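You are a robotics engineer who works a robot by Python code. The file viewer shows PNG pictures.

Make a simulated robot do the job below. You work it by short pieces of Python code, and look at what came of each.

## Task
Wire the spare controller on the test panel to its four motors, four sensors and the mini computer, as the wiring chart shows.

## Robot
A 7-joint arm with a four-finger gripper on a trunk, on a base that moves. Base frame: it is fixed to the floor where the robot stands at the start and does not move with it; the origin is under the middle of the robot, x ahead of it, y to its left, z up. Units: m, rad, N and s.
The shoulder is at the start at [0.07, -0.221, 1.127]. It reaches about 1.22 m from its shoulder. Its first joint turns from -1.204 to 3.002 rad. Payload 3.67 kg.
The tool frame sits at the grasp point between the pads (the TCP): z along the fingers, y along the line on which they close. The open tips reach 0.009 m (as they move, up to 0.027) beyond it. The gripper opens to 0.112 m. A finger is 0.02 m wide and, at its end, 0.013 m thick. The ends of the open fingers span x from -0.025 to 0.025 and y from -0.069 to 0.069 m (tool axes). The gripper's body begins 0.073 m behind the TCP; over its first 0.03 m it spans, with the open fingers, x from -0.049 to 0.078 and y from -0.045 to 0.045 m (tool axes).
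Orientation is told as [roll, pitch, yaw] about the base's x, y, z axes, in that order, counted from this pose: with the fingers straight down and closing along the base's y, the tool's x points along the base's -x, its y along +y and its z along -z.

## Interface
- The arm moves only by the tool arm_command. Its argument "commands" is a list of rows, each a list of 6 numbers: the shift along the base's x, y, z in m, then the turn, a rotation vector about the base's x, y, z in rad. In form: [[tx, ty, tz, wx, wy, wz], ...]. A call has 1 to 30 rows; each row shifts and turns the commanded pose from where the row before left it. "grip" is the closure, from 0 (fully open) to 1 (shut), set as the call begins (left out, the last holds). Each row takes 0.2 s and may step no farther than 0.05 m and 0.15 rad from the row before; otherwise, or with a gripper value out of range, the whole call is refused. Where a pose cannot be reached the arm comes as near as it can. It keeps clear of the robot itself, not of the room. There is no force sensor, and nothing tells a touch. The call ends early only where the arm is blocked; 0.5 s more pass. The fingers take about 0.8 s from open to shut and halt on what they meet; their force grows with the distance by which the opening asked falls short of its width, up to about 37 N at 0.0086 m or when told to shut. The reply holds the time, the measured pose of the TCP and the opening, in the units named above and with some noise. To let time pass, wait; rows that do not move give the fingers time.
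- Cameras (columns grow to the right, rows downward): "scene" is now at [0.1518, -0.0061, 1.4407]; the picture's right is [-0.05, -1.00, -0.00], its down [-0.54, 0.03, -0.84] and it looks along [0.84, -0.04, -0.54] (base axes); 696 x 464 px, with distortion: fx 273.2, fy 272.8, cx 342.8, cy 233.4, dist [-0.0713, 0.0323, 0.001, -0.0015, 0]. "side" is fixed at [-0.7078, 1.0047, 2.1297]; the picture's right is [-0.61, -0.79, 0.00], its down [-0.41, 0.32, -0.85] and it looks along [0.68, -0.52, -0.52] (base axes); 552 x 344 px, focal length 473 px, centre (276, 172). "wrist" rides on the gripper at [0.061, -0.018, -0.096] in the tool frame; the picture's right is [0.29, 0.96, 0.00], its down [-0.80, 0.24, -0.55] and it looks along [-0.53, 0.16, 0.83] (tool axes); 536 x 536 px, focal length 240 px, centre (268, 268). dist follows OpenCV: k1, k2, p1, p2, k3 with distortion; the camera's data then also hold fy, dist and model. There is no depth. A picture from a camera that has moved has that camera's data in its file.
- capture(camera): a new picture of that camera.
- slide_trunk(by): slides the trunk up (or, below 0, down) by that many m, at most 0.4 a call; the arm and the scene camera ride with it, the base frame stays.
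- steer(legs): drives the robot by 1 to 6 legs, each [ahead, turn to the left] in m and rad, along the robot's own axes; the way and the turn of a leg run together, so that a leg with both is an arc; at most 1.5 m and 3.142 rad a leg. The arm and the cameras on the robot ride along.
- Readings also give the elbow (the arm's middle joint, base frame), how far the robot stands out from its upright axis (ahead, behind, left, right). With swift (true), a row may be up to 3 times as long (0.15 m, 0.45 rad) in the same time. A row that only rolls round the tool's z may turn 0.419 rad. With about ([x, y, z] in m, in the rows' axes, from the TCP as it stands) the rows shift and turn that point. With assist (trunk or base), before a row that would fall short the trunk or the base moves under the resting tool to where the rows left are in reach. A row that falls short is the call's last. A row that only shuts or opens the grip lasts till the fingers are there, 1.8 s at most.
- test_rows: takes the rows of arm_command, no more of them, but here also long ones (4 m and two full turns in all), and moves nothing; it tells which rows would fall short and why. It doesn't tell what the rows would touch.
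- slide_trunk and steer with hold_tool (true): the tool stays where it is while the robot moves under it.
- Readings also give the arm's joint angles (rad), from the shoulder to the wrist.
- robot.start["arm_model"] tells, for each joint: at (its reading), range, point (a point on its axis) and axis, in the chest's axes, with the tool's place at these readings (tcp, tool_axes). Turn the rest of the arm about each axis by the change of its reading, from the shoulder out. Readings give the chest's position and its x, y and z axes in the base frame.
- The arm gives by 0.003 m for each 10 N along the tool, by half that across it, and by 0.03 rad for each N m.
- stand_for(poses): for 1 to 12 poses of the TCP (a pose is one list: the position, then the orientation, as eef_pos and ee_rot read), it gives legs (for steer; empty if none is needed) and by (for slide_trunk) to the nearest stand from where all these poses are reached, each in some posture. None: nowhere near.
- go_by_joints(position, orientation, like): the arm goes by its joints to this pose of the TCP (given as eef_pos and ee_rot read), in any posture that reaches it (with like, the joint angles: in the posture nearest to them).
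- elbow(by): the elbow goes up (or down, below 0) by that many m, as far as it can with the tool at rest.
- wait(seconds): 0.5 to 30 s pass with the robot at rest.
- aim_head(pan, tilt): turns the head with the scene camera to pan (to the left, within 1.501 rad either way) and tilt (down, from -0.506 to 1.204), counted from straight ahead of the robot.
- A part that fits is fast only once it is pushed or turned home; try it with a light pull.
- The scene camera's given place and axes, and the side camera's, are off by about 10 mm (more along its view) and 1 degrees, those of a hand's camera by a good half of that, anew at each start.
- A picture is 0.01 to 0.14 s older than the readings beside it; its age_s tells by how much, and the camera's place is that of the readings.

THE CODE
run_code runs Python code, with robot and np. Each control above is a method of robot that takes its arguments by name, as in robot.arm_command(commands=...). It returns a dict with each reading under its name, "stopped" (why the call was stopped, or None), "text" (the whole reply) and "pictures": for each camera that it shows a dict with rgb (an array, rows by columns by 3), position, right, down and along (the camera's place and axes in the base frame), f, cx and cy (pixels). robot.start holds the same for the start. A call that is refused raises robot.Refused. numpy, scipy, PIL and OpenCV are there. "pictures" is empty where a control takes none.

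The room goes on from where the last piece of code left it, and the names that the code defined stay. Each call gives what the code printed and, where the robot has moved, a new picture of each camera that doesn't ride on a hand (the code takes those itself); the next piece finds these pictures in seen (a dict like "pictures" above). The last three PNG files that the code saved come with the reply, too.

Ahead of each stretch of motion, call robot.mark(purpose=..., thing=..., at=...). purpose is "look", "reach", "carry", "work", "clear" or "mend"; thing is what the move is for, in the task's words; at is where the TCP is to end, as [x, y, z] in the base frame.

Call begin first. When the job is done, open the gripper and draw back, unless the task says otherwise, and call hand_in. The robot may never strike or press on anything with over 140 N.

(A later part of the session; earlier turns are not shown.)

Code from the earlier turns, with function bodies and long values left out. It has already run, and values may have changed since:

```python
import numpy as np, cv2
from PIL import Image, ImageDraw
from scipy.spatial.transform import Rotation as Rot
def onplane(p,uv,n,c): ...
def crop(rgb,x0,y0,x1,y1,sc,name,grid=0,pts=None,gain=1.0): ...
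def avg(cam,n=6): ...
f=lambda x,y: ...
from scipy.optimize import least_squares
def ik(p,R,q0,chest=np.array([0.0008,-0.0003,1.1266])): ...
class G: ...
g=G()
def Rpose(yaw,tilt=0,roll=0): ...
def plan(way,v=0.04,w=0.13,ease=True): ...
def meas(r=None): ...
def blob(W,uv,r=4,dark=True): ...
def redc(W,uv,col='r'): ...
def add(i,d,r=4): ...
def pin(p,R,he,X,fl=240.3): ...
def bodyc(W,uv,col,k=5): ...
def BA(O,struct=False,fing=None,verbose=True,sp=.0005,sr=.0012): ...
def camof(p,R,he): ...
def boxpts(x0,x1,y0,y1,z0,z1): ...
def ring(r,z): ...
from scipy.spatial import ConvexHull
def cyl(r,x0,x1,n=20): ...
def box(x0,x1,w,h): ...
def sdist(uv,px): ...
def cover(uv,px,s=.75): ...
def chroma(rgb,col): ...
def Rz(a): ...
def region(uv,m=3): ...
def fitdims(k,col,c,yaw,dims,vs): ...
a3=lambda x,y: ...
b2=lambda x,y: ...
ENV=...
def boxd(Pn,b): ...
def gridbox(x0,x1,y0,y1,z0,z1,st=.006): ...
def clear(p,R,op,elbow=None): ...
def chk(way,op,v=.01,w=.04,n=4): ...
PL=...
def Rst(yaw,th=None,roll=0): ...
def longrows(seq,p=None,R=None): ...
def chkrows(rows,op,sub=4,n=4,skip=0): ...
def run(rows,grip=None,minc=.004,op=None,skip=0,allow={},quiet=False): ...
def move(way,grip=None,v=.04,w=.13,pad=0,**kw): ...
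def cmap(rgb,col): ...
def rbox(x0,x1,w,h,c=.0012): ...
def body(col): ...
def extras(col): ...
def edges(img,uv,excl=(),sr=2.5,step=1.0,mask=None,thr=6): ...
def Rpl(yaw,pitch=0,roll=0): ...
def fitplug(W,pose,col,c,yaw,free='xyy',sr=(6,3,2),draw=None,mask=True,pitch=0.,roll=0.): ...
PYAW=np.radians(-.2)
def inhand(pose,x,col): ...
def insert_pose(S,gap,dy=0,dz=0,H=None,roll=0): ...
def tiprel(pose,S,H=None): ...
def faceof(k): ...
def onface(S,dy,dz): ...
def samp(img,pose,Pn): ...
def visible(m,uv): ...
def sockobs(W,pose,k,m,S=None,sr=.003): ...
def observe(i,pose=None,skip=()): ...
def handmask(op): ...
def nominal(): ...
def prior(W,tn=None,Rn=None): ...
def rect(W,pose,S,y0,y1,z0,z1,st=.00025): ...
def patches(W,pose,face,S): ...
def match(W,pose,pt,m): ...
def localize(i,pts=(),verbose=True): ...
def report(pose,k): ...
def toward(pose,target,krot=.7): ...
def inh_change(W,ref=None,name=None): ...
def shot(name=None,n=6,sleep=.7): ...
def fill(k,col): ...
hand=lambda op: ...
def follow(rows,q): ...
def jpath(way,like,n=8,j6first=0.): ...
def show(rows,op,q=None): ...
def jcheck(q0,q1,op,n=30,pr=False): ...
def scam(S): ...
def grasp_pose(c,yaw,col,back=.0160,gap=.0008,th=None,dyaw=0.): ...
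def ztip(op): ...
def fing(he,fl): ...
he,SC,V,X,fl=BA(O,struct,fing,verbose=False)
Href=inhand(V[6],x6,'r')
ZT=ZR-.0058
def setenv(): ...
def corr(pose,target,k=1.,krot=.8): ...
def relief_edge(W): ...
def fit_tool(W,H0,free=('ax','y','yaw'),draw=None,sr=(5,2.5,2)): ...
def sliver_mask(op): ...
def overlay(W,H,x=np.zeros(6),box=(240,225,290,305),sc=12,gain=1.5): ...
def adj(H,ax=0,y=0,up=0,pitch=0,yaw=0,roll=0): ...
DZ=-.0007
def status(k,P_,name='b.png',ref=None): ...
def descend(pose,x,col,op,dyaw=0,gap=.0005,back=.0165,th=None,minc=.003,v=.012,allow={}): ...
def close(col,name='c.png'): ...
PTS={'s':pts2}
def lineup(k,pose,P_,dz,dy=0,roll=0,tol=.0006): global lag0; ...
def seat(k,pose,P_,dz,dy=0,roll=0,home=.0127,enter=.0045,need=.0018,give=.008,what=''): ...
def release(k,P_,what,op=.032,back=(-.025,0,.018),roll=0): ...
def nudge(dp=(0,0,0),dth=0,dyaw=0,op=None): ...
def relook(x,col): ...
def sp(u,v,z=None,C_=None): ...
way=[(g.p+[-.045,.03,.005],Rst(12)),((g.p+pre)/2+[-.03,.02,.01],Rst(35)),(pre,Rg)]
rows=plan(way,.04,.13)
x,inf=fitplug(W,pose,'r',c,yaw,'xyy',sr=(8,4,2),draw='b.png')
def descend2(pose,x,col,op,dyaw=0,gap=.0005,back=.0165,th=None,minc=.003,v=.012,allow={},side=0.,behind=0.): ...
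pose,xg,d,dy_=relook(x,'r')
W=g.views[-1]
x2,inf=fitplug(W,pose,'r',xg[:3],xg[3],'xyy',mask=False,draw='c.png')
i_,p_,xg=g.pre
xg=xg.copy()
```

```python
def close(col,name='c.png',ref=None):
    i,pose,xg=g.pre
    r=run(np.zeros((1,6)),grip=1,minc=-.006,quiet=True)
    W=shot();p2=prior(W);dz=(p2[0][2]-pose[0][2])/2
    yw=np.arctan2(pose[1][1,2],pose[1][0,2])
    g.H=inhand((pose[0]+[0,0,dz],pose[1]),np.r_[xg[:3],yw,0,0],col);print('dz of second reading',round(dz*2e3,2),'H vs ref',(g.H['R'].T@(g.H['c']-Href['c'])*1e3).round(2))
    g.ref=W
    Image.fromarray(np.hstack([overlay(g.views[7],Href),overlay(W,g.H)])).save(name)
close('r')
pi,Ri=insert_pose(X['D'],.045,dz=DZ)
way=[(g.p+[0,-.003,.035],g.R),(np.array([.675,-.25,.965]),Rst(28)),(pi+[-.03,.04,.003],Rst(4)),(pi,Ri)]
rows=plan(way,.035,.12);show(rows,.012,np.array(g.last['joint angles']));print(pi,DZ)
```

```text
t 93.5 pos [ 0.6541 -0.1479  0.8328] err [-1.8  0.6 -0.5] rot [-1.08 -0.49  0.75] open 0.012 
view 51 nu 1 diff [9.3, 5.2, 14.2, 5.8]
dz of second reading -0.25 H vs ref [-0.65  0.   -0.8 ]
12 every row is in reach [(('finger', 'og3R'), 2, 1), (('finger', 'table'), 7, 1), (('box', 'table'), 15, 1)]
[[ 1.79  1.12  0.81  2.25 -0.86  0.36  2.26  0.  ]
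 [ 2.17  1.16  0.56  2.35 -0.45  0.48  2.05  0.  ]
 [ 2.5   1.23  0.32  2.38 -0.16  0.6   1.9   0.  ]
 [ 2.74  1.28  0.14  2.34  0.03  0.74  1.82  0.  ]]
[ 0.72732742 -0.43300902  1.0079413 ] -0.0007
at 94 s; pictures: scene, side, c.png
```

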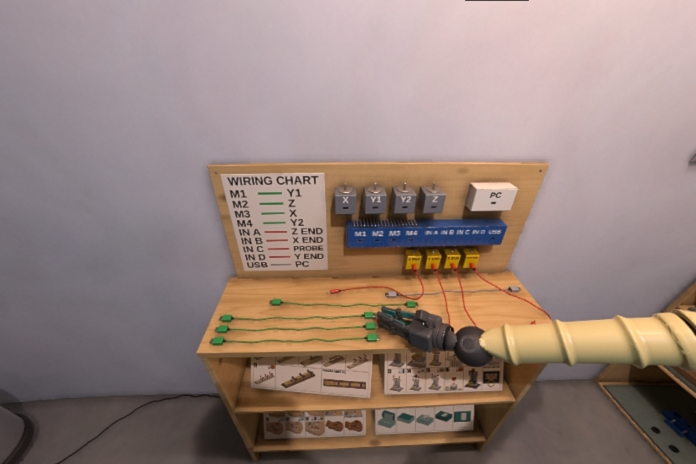

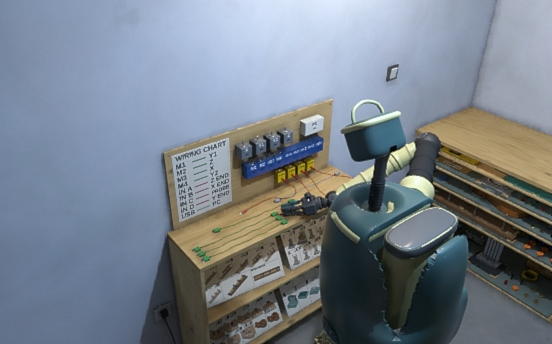

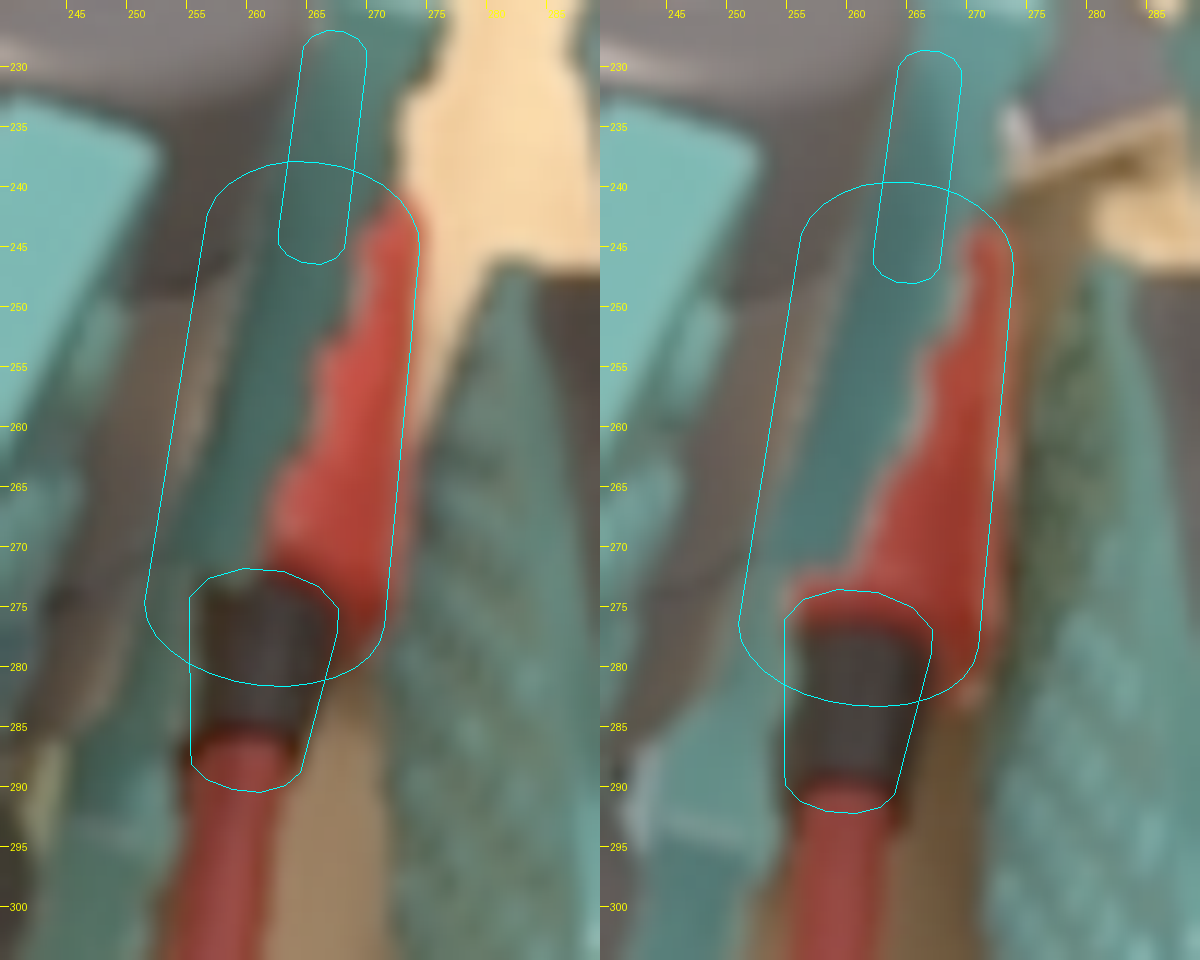

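```python
g.H=adj(g.H,ax=-.6,up=-.7);g.pitch=-.7
def insert_pose(S,gap,dy=0,dz=0,H=None,roll=0):
    H=H or g.H;d=PL[H['col']];Rw=Rz(PYAW)@Rot.from_euler('xy',[roll,g.pitch],degrees=True).as_matrix();R=Rw@H['R'].T
    cw=np.array(S)+Rz(PYAW)@[-gap,dy,dz]-Rw[:,0]*(d['tip']+d['L']/2)
    return cw-R@H['c'],R
pi,Ri=insert_pose(X['D'],.045,dz=DZ)
way=[(g.p+[0,-.003,.035],g.R),(np.array([.675,-.25,.965]),Rst(28)),(pi+[-.03,.04,.003],Rst(4)),(pi,Ri)]
robot.mark(purpose='carry',thing='plug of the Y END lead to IN D',at=insert_pose(X['D'],.003)[0].tolist())
r=move(way,v=.035,w=.12,allow={('finger','og3R'):-.002})
W=shot('a.png');pose=localize(len(g.views)-1,PTS['s']);report(pose,'D')
Image.fromarray(np.hstack([overlay(g.ref,g.H),overlay(W,g.H)])).save('b.png')
```

```text
clear [('finger/og3R', 1.7, 1), ('finger/table', 6.6, 1), ('box/table', 15.4, 1)] rows 12
t 96.5 pos [ 0.7272 -0.4342  1.0094] err [-0.4 -1.2  1.3] rot [-0.75  0.73  0.74] open 0.012 ('q', [2.716, 1.251, 0.147, 2.253, 0.038, 0.716, 1.843], 'el', [0.1736, -0.7153, 1.2662], 'ch', [0.0004, -0.0003, 1.1253])
view 52 nu 1 diff [5.5, 19.4, 12.1, 12.6]
loc ['A', 'B', 'C'] 5 patches; shift [-0.16 -0.04 -0.61] [-0.01  0.17  0.12] rms px 0.13
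tip vs D mm [-46.14  -1.13  -1.07] deg [-0.69  0.2   0.84]
at 97 s; pictures: scene, side, a.png, b.png
```

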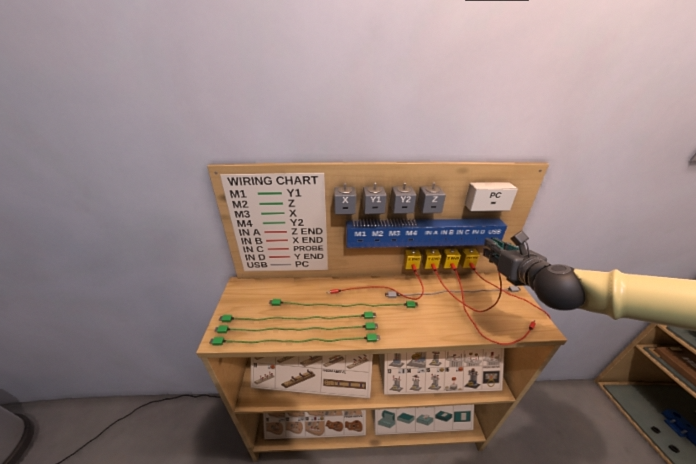

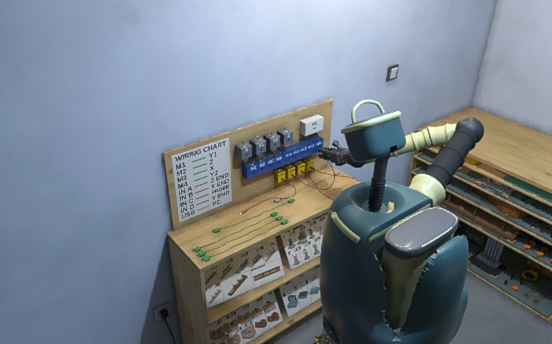

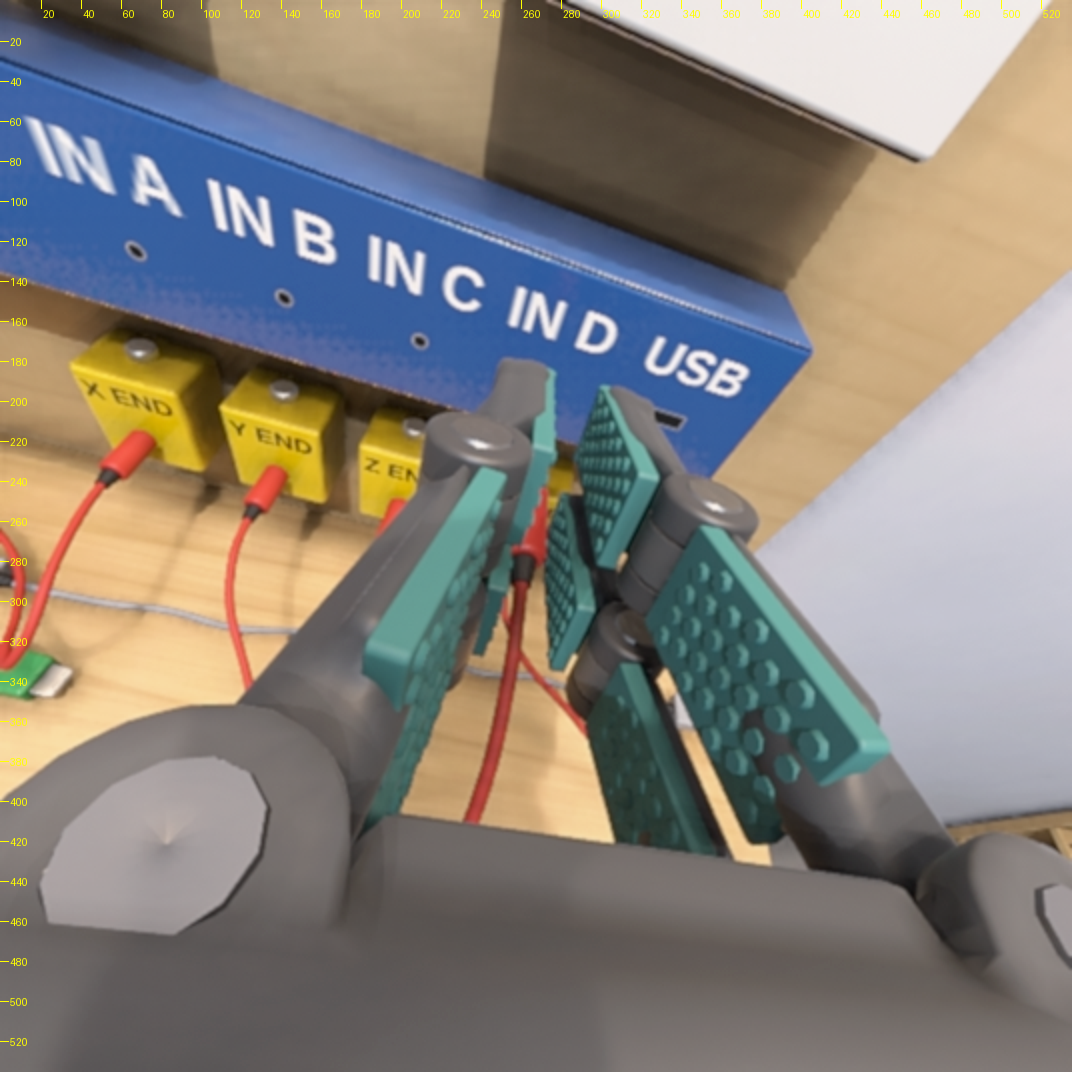

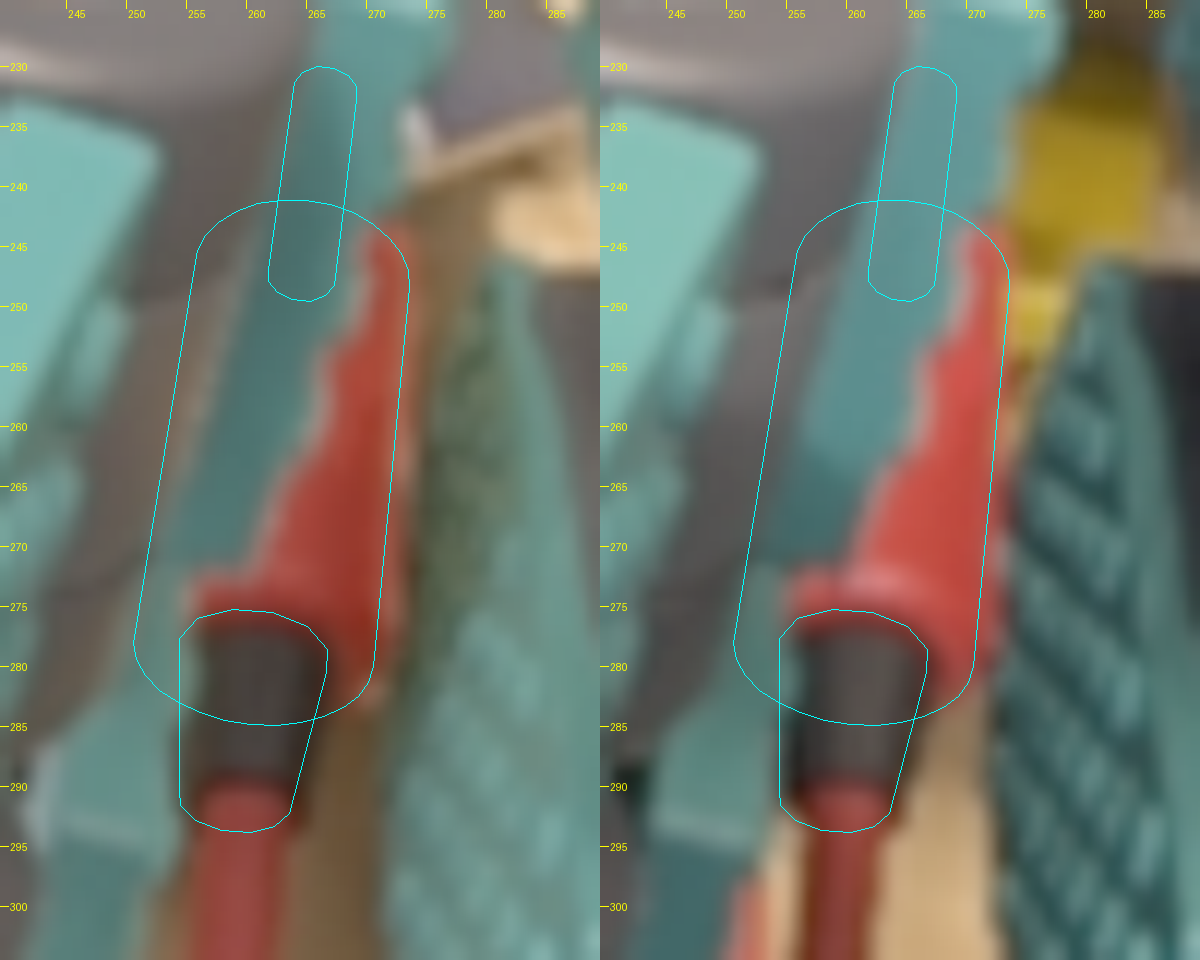

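```python
PTS['c']=patches(W,pose,'c',X['C']);print(len(PTS['c']))
PC_=PTS['c']+PTS['s']
pose=lineup('D',pose,PTS['c'],DZ); crop(g.views[-1]['rgb'],0,0,536,536,2,'a.png',20)
pose,ok=seat('D',pose,PTS['c'],DZ,what='the IN D socket');print(ok)
```

```text
10
t 98.0 pos [ 0.7686 -0.4309  1.0062] err [-1.8  0.9 -1.7] rot [-0.82  0.29  0.8 ] open 0.012 
view 53 nu 1 diff [5.8, 5.5, 9.9, 10.9]
loc ['A', 'B'] 5 patches; shift [-0.02 -0.29  0.24] [-0.03  0.    0.05] rms px 0.04
tip vs D mm [-4.28  1.13 -1.63] deg [-0.28 -0.99  0.23]
t 98.6 pos [ 0.7701 -0.4323  1.0072] err [-1.7  0.6 -1.8] rot [-0.89  0.67  0.66] open 0.012 
view 54 nu 1 diff [7.3, 9.6, 4.2, 2.7]
loc ['A', 'B'] 5 patches; shift [ 0.14 -0.53  0.2 ] [-0.07 -0.   -0.02] rms px 0.04
tip vs D mm [-2.46  0.12 -1.43] deg [-0.17 -0.58 -0.1 ]
t 99.4 pos [ 0.7769 -0.4324  1.0082] err [-1.9  0.6 -1.5] rot [-0.91  0.73  0.5 ] open 0.012 
view 55 nu 1 diff [0.9, 15.7, 14.9, 3.9]
loc ['B'] 5 patches; shift [-0.75 -0.47  0.62] [ 0.04 -0.01 -0.  ] rms px 0.06
tip vs D mm [ 3.26 -0.83 -0.56] deg [-0.19 -0.39 -0.19]
give [ 1.2  0.7 -0.3]
t 100.9 pos [ 0.7876 -0.4335  1.0082] err [-7.4 -0.4 -1.5] rot [-0.78  1.3   0.71] open 0.012 
view 56 nu 1 diff [5.6, 8.3, 9.6, 3.1]
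loc ['B'] 3 patches; shift [-0.63  0.4   0.03] [ 0.   -0.01  0.  ] rms px 0.08
tip vs D mm [13.4  -0.33 -0.49] deg [-0.1   0.17 -0.03]
give [ 6.9  0.4 -0.8]
t 101.8 pos [ 0.7864 -0.434   1.0093] err [ 0.9 -1.  -0.4] rot [-0.89  0.61  0.61] open 0.012 
view 57 nu 1 diff [28.4, 21.7, 17.0, 6.9]
loc ['B'] 3 patches; shift [-0.12  0.22 -0.25] [ 0.01 -0.01 -0.01] rms px 0.08
tip vs D mm [13.48 -0.28 -0.4 ] deg [-0.23 -0.59 -0.1 ]
give [-2.2  0.3 -0.3]
True
at 102 s; pictures: scene, side, a.png, b.png
```

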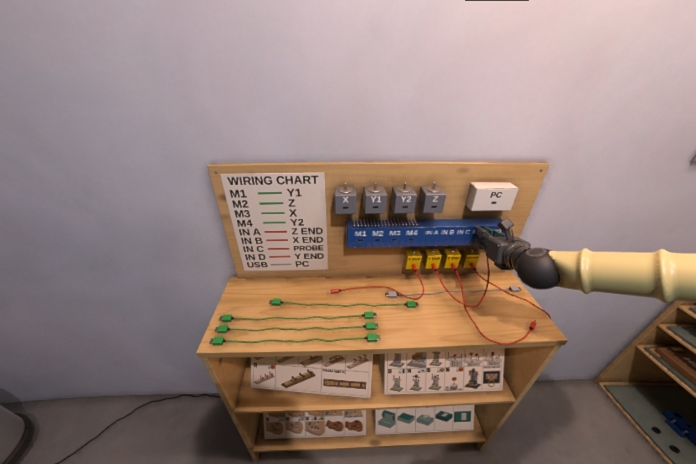

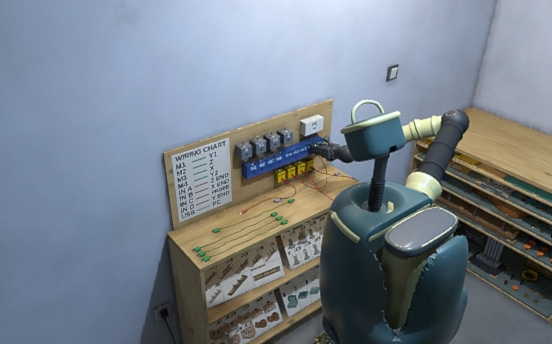

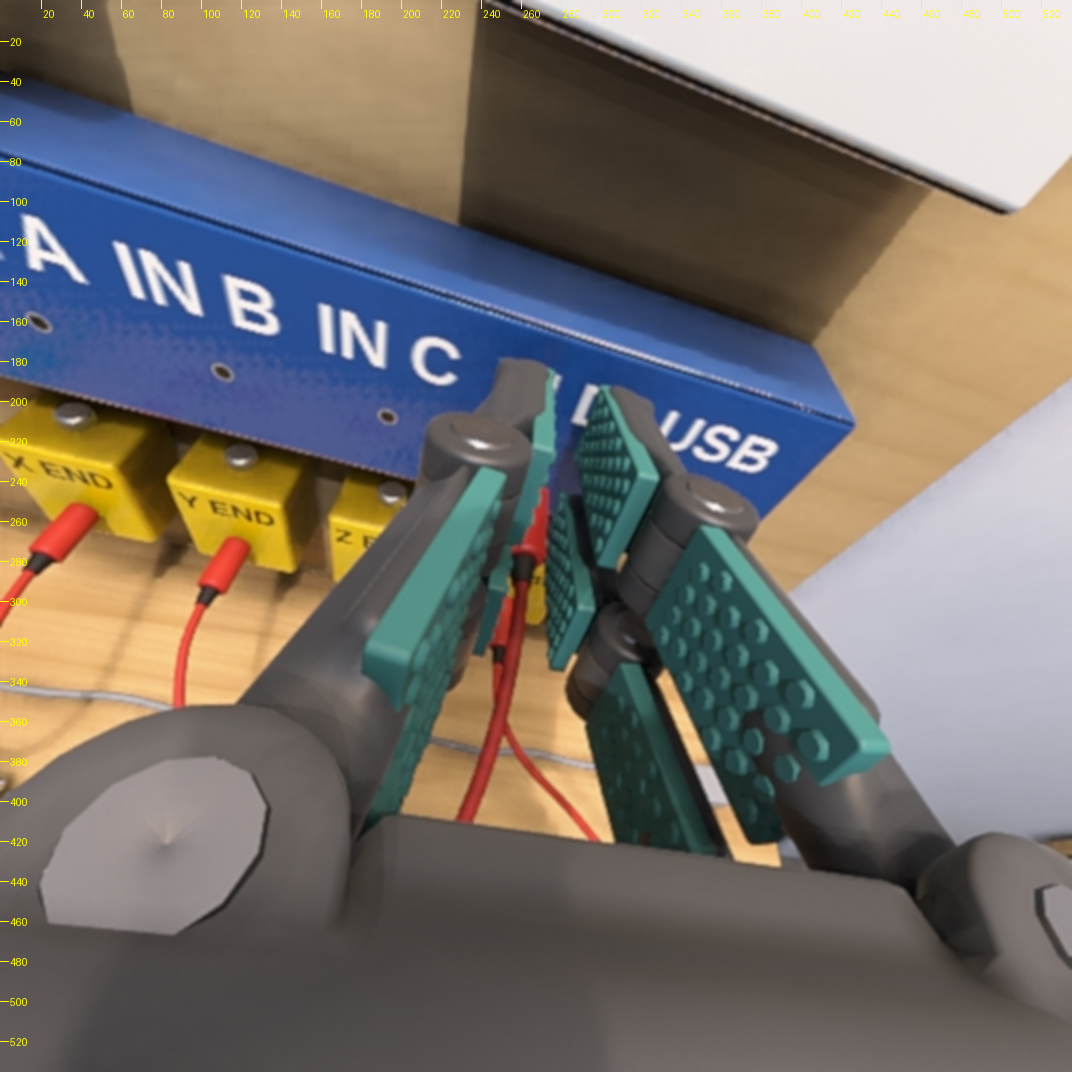

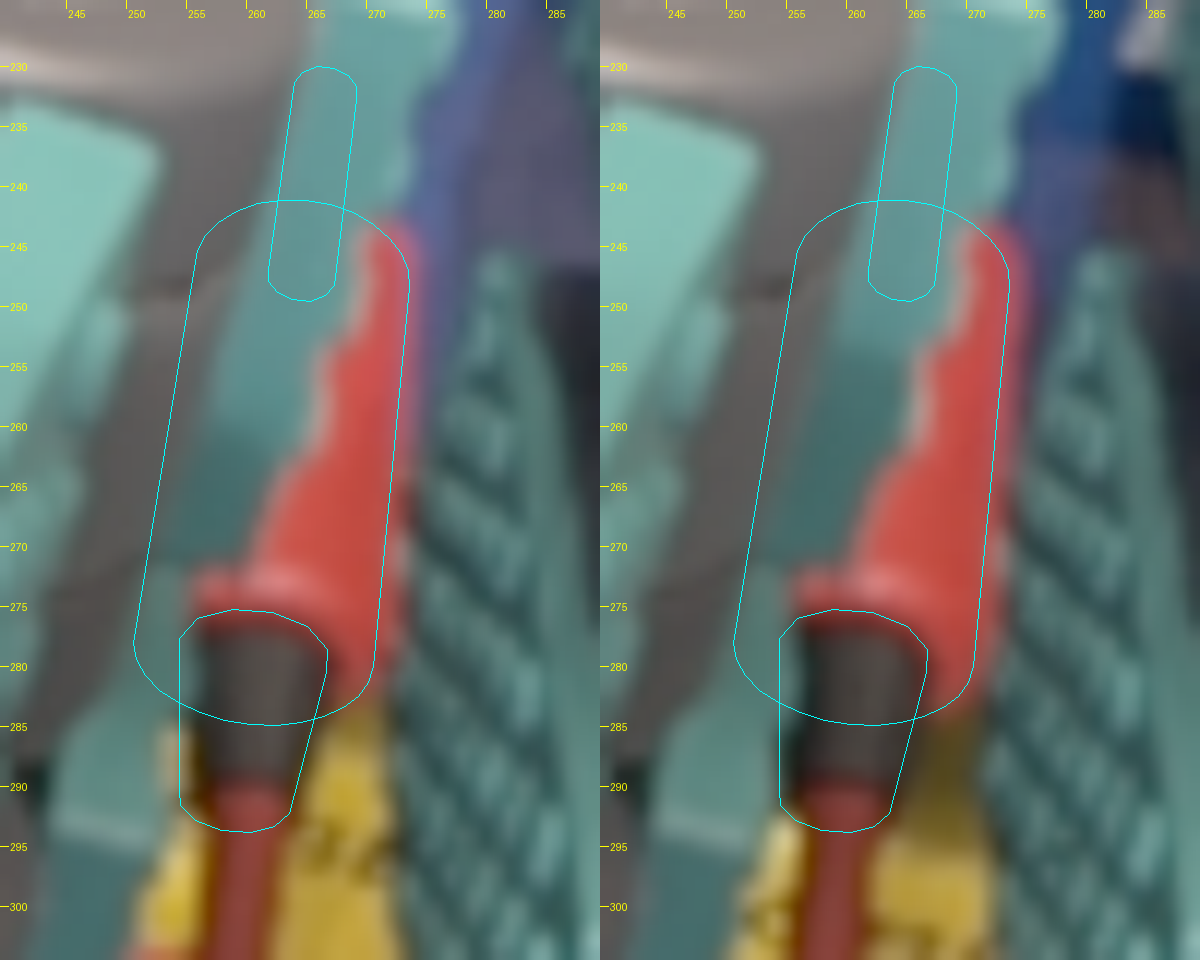

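```python
pose=release('D',PTS['c'],'IN D')
crop(g.views[56]['rgb'],220,160,340,280,8,'b.png',10)
```

```text
t 103.4 pos [ 0.7606 -0.4327  1.0272] err [ 0.1  0.3 -0.5] rot [-0.86  0.44  0.54] open 0.0317 
view 58 nu 1 diff [2.5, 3.0, 8.5, 2.1]
loc ['A', 'B'] 4 patches; shift [-0.57 -0.22 -0.07] [-0.01 -0.    0.03] rms px 0.06
SEAT D [-12.3   -0.18   0.  ] 70 0.57
at 103 s; pictures: scene, side, a.png, c.png, b.png
```

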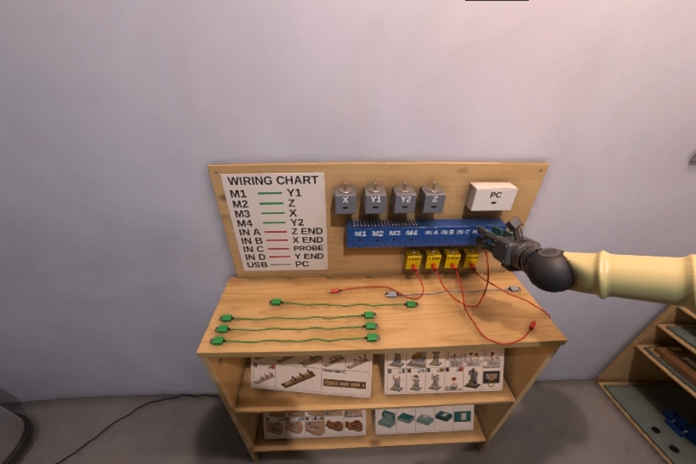

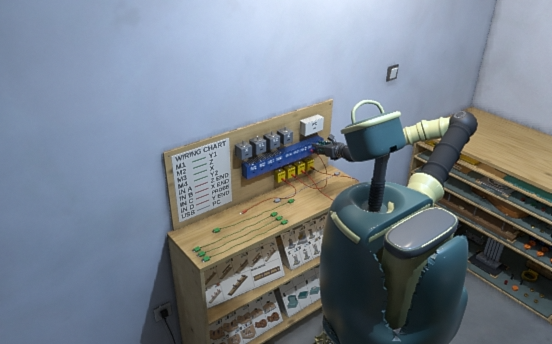

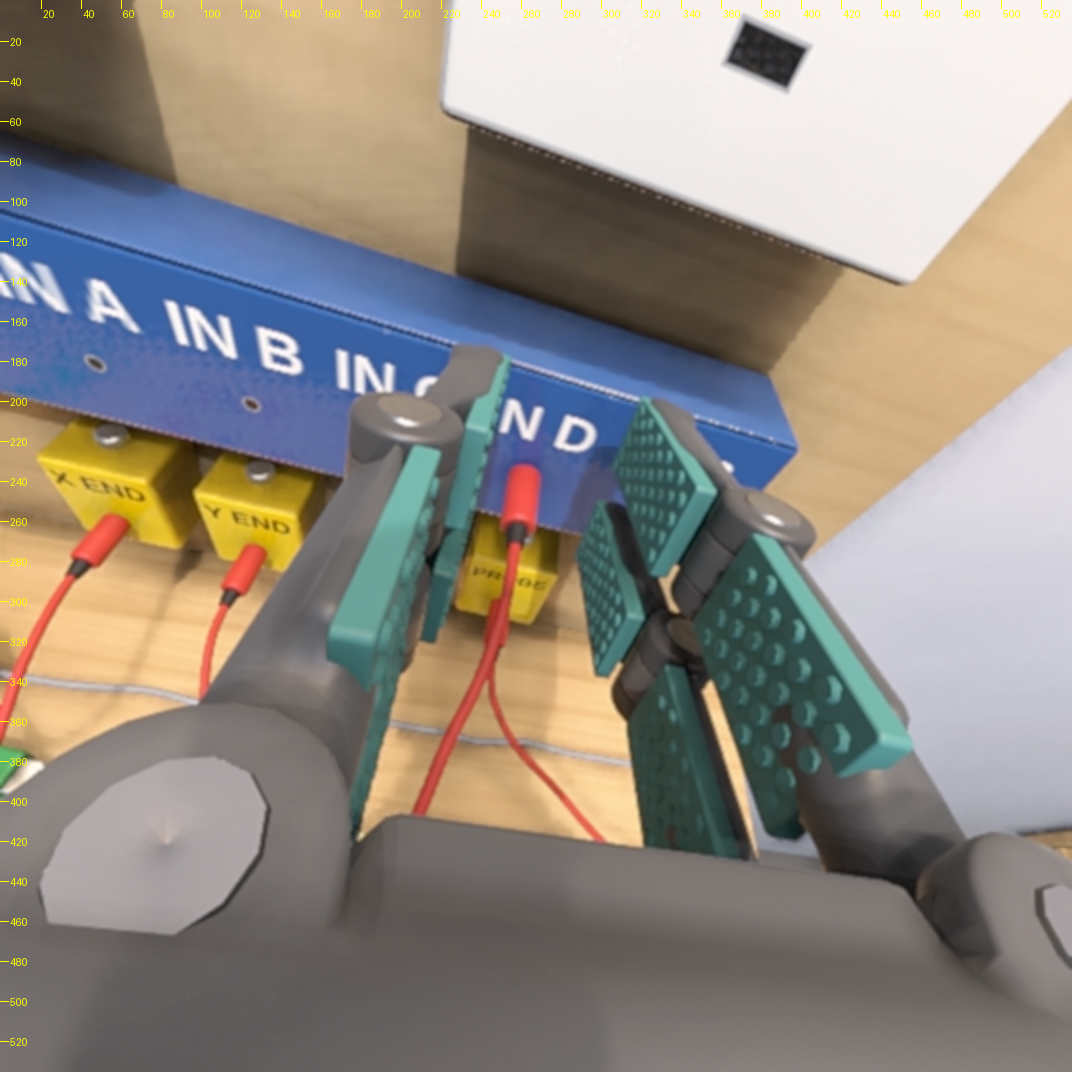

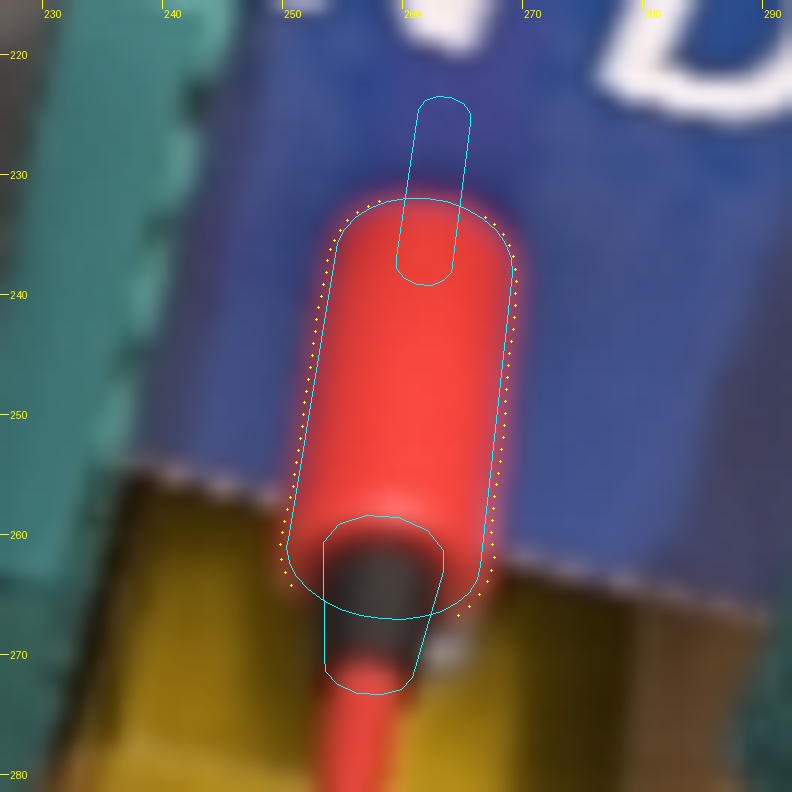

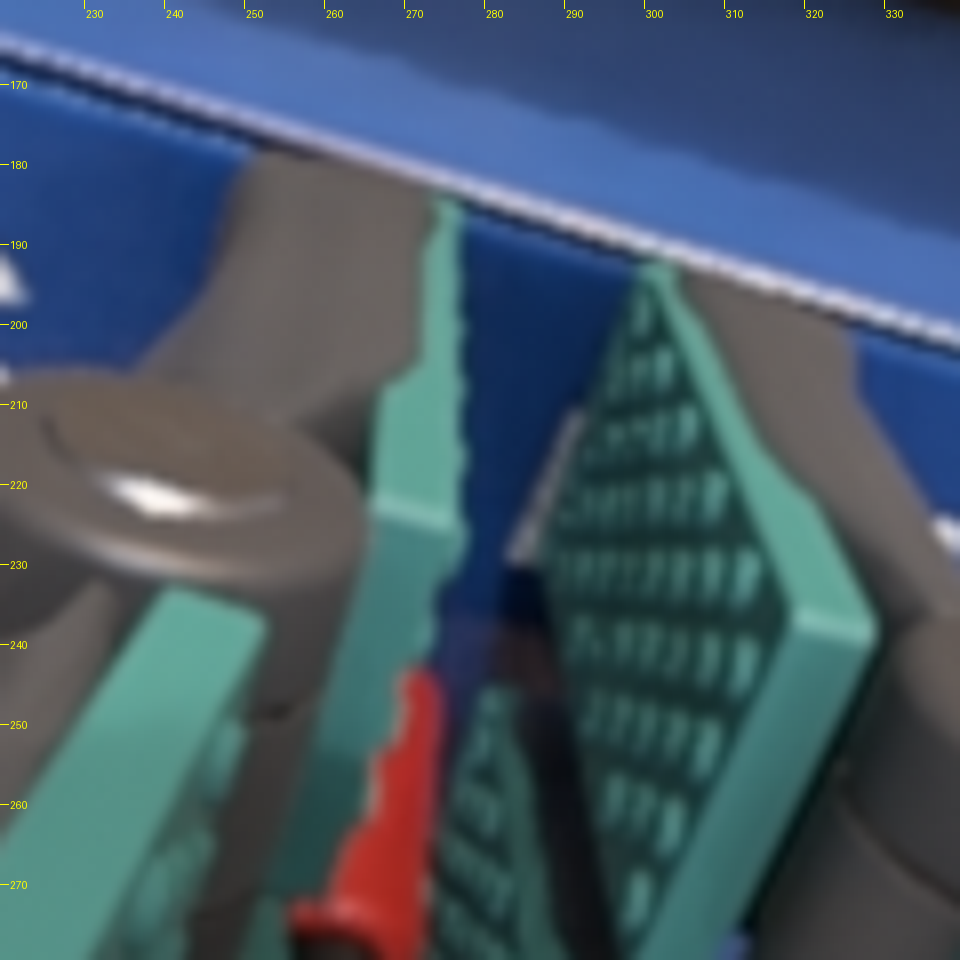

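```python
S=avg('scene',8);C=scam(S)
crop(S['rgb'],430,240,590,360,8,'a.png',10,gain=1.3)
D_=avg('side',6);crop(D_['rgb'],260,90,552,300,4,'b.png',20,gain=1.3)
print(sp(549,316,ZT),sp(566,340,ZT),sp(600,380,0),sp(690,330,.8))
for uv in [(410,140),(500,110),(550,190)]: print(onplane(D_,uv,(0,0,1),.8))
```

```text
[ 0.66449658 -0.63965915  0.80053146] [ 0.58258437 -0.63154757  0.80053146] [ 0.87146251 -1.42103467  0.        ] [ 0.60822036 -0.99937787  0.8       ]
[ 0.82048119 -1.21653394  0.8       ]
[ 0.72779047 -2.07142999  0.8       ]
[ 0.02703828 -1.33553143  0.8       ]
at 103 s; pictures: a.png, b.png
```

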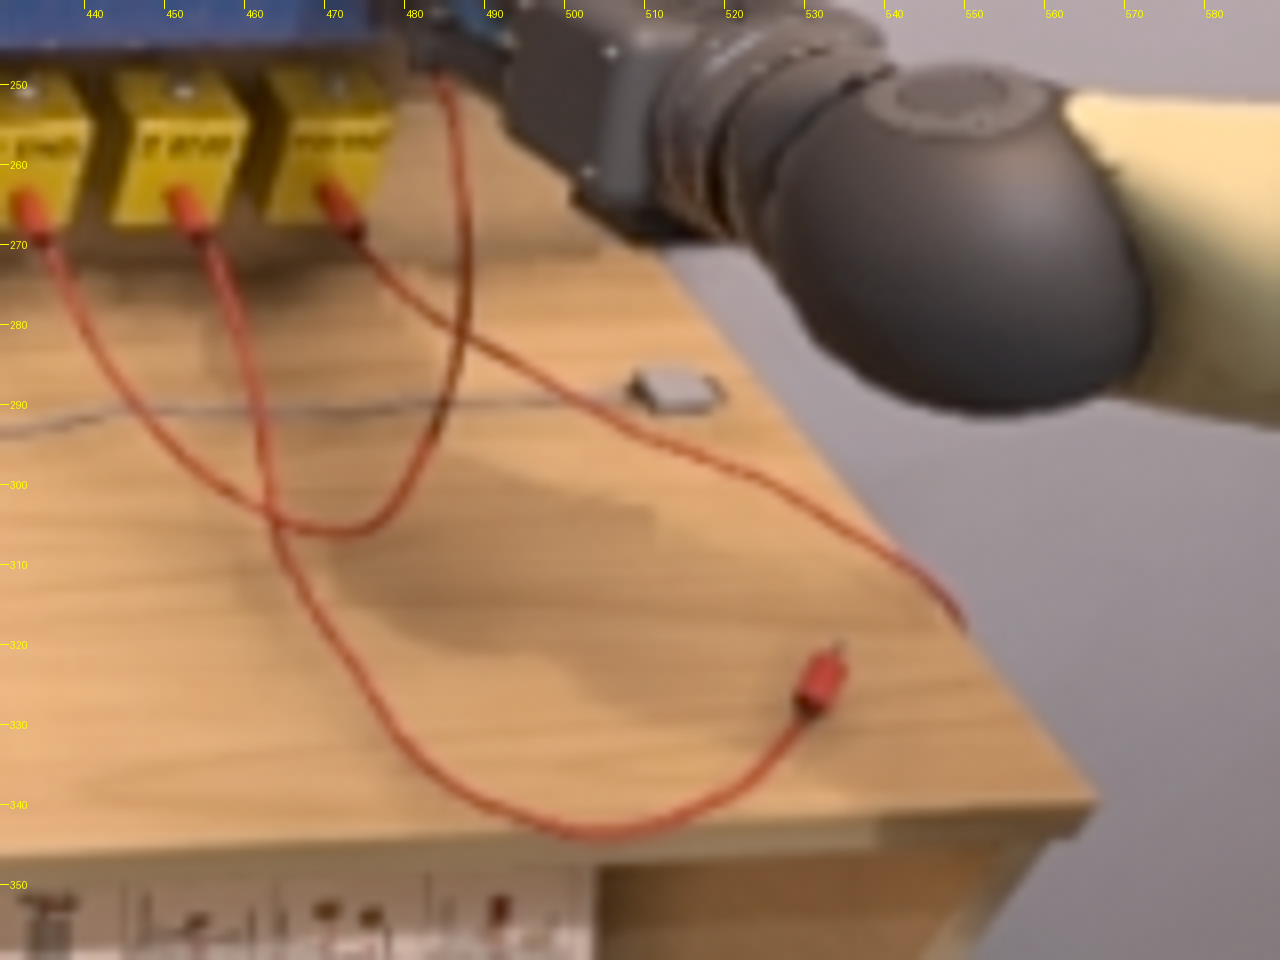

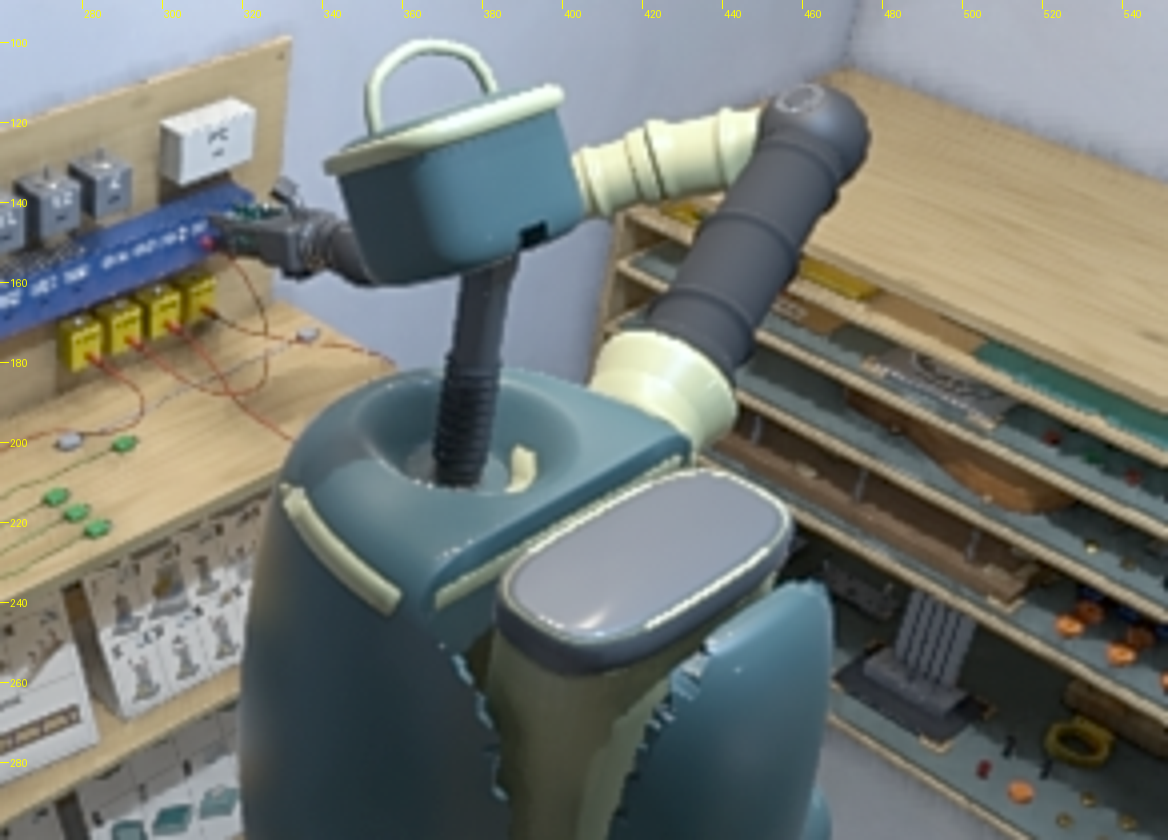

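```python
q=np.array(g.last['joint angles']);print(q)
ENV['cab']=(.60,.885,-.625,.35,0,.78)
guess=np.array([.655,-.69,.69])
for p1,R1 in [((.575,-.70,.80),Rst(-15,25)),((.58,-.72,.80),Rst(-25,25)),((.57,-.68,.78),Rst(-10,30)),((.56,-.66,.76),Rst(-5,40))]:
    p1=np.array(p1);uv=pin(p1,R1,he,np.array([guess,guess+[0,0,.05],[.68,-.635,.8]]));m=handmask(.032)
    cp=p1+R1@he[0];print(uv.round(),[bool(m[int(v),int(u)]) if 0<=u<536 and 0<=v<536 else None for u,v in uv],(guess-cp).round(3))
p1,R1=np.array([.58,-.72,.80]),Rst(-25,25)
way=[(g.p+[-.07,-.03,.01],Rst(-3,68)),(np.array([.60,-.64,.94]),Rst(-15,42)),(p1,R1)]
rows=plan(way,.045,.13);show(rows,.032,q)
qq=follow(rows,q)[-1,:7]
for az in(-45,-60,-75,-90):
    q2,e=ik(guess+[0,-.02,.03],Rst(az,-5),qq);print(az,q2.round(2),round(e,4))
```

```text
[2.639 1.185 0.239 2.196 0.063 0.712 1.895]
[[243. 145.]
 [244. 119.]
 [ 79. -50.]] [False, False, None] [ 0.064 -0.005 -0.213]
[[203. 159.]
 [191. 137.]
 [-31.  15.]] [False, False, None] [ 0.057  0.018 -0.213]
[[ 276.  146.]
 [ 291.  111.]
 [ 161. -121.]] [False, False, None] [ 0.079 -0.028 -0.194]
[[ 308.  157.]
 [ 338.  111.]
 [ 272. -148.]] [False, False, None] [ 0.109 -0.05  -0.172]
12 every row is in reach [(('finger', 'plugD'), 18, 1), (('finger', 'table'), 32, 11), (('knuckle', 'table'), 36, 12)]
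[[2.77 1.21 0.13 2.24 0.13 0.72 1.85 0.  ]
 [2.8  1.83 0.51 2.3  0.78 1.07 0.83 0.  ]
 [2.67 1.97 0.69 2.18 0.95 1.26 0.59 0.  ]
 [2.62 1.96 0.64 2.01 1.01 1.32 0.57 0.  ]]
-45 [2.97 1.74 0.   1.66 1.44 1.31 0.87] 0.6727
-60 [2.97 1.74 0.   1.66 1.45 1.29 1.13] 0.6481
-75 [2.97 1.74 0.   1.66 1.46 1.28 1.38] 0.6197
-90 [2.97 1.75 0.   1.66 1.46 1.27 1.64] 0.5891
at 103 s; pictures: scene, side
```

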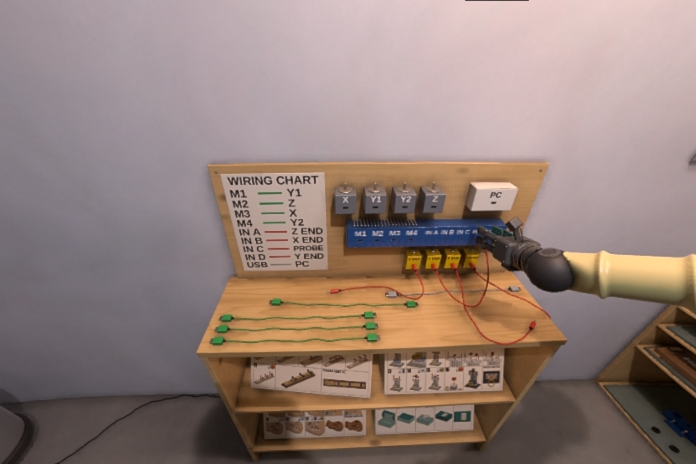

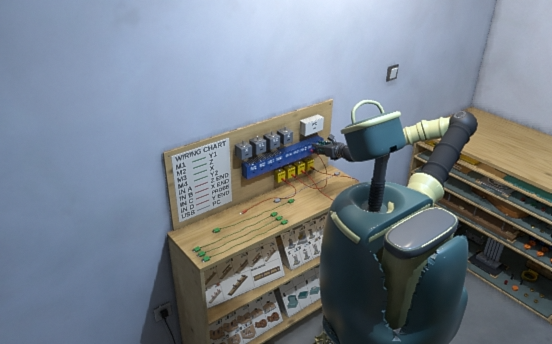

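```python
p1,R1=np.array([.572,-.712,.79]),Rst(-18,26)
way=[(g.p+[-.07,-.03,.01],Rst(-2,68)),(np.array([.595,-.65,.94]),Rst(-10,42)),(p1,R1)]
rows=plan(way,.045,.13)
r2=longrows([(p1,R1),(guess+[0,-.02,.03],Rst(-90,-5))]) if False else None
robot.mark(purpose='reach',thing='free plug of the PROBE lead, hanging over the edge',at=(guess+[0,-.02,.03]).tolist())
r=run(rows,minc=.012)
W=shot('a.png')
```

```text
clear [('finger/plugD', 18.1, 1), ('finger/table', 30.0, 11), ('knuckle/table', 34.6, 12)] rows 12
t 107.8 pos [ 0.5715 -0.7097  0.7921] err [-0.5  2.3  2.1] rot [0.1 0.5 1.5] open 0.0317 ('q', [2.517, 1.923, 0.604, 1.939, 1.082, 1.227, 0.476], 'el', [0.0028, -0.717, 0.9807], 'ch', [0.0007, -0.007, 1.127])
view 59 nu 1 diff [0.8, 1.8, 3.8, 2.6]
at 108 s; pictures: scene, side, a.png
```

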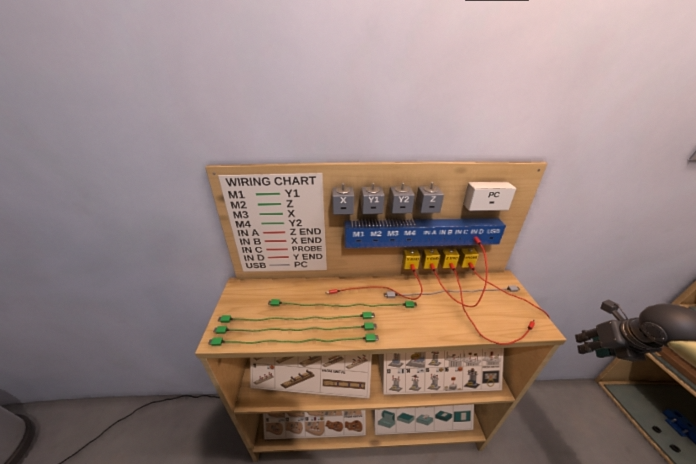

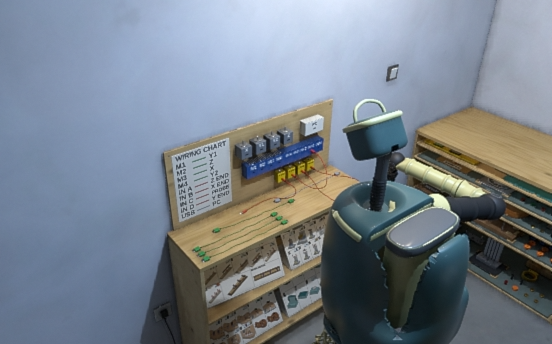

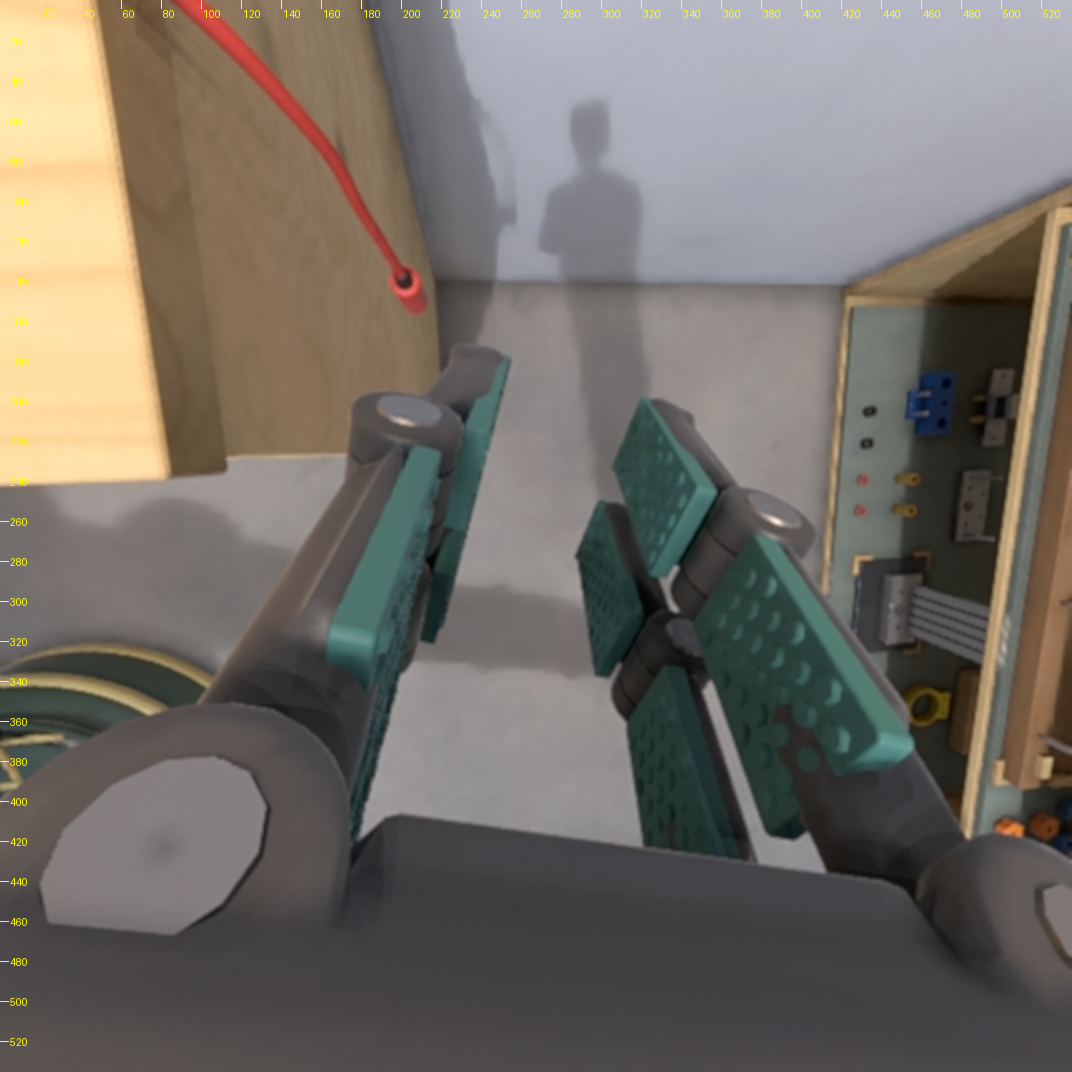

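```python
def Rax(a,up=(0,-1,0)):
    a=np.array(a)/np.linalg.norm(a);y=np.cross(up,a);y/=np.linalg.norm(y);return np.c_[a,y,np.cross(a,y)]
def fit3(vs,col,c,R,sr=(5,3,2),draw=None,bias=0.,prior_w=None,roll=False):
    B=body(col);E=extras(col);c=np.array(c,float);R=R.copy()
    T=lambda pose,c,R,Q:pin(*pose,he,Q@R.T+c)
    for s_ in sr:
        es=[edges(cmap(W['rgb'],col),T(pose,c,R,B),[T(pose,c,R,q) for q in E],s_,mask=handmask(W['open'])) for W,pose in vs]
        un=lambda d:(c+d[:3],R@Rot.from_rotvec([d[5] if roll else 0,d[3],d[4]]).as_matrix())
        def res(d): return np.concatenate([sdist(T(pose,*un(d),B),e)-bias for (W,pose),e in zip(vs,es) if len(e)]+[d[:3]/.05,d[3:]/1.])
        z=least_squares(res,np.zeros(6),x_scale=[1e-3]*3+[.05]*3,loss='soft_l1',f_scale=.3);c,R=un(z.x)
    if draw:
        ims=[]
        for (W,pose),e in zip(vs,es):
            c_=T(pose,c,R,B).mean(0).astype(int);r_=35;x0,y0=np.clip(c_-r_,0,536-2*r_);sc=8
            im=crop(W['rgb'],x0,y0,x0+2*r_,y0+2*r_,sc,None,10);d=ImageDraw.Draw(im)
            for Q in(B,)+E:
                q=T(pose,c,R,Q);q=(q[ConvexHull(q).vertices]-[x0,y0]+.5)*sc;d.line([tuple(a) for a in np.r_[q,q[:1]]],fill=(0,255,255))
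            for a in (np.array(e).reshape(-1,2)-[x0,y0]+.5)*sc: d.ellipse([a[0]-1,a[1]-1,a[0]+1,a[1]+1],fill=(255,255,0))
            ims.append(np.array(im))
        Image.fromarray(np.hstack(ims)).save(draw)
    print('c',c.round(4),'axis',R[:,0].round(3),'n',[len(e) for e in es],'rms',np.sqrt(np.mean(z.fun[:-6]**2)).round(2));return c,R
W1=g.views[59];pose1=prior(W1);cam=camof(*pose1,he)
c0=onplane(cam,(203.5,144.5),(0,0,1),.69);print(c0,cam['position'])
for b in(0,.3): c3,R3=fit3([(W1,pose1)],'r',c0,Rax([0,-.1,-1]),draw='b.png',bias=b)
for uv in [(47,0),(83,238)]: print('edge',onplane(cam,uv,(0,0,1),ZT))
for uv in [(113,228),(85,20),(172,226)]: print('wall',onplane(cam,uv,(0,1,0),-.62))
```

```text
[ 0.64999529 -0.67115866  0.69      ] [ 0.58685541 -0.69471262  0.89455028]
c [ 0.6524 -0.6708  0.6817] axis [ 0.006 -0.029 -1.   ] n [50] rms 0.38
c [ 0.6553 -0.6697  0.6726] axis [-0.007 -0.036 -0.999] n [48] rms 0.4
edge [ 0.65700808 -0.64009267  0.80053146]
edge [ 0.58443643 -0.63913838  0.80053146]
wall [ 0.58812674 -0.62        0.73852453]
wall [ 0.69663573 -0.62        0.73676715]
wall [ 0.58929977 -0.62        0.60717867]
at 108 s; pictures: b.png
```

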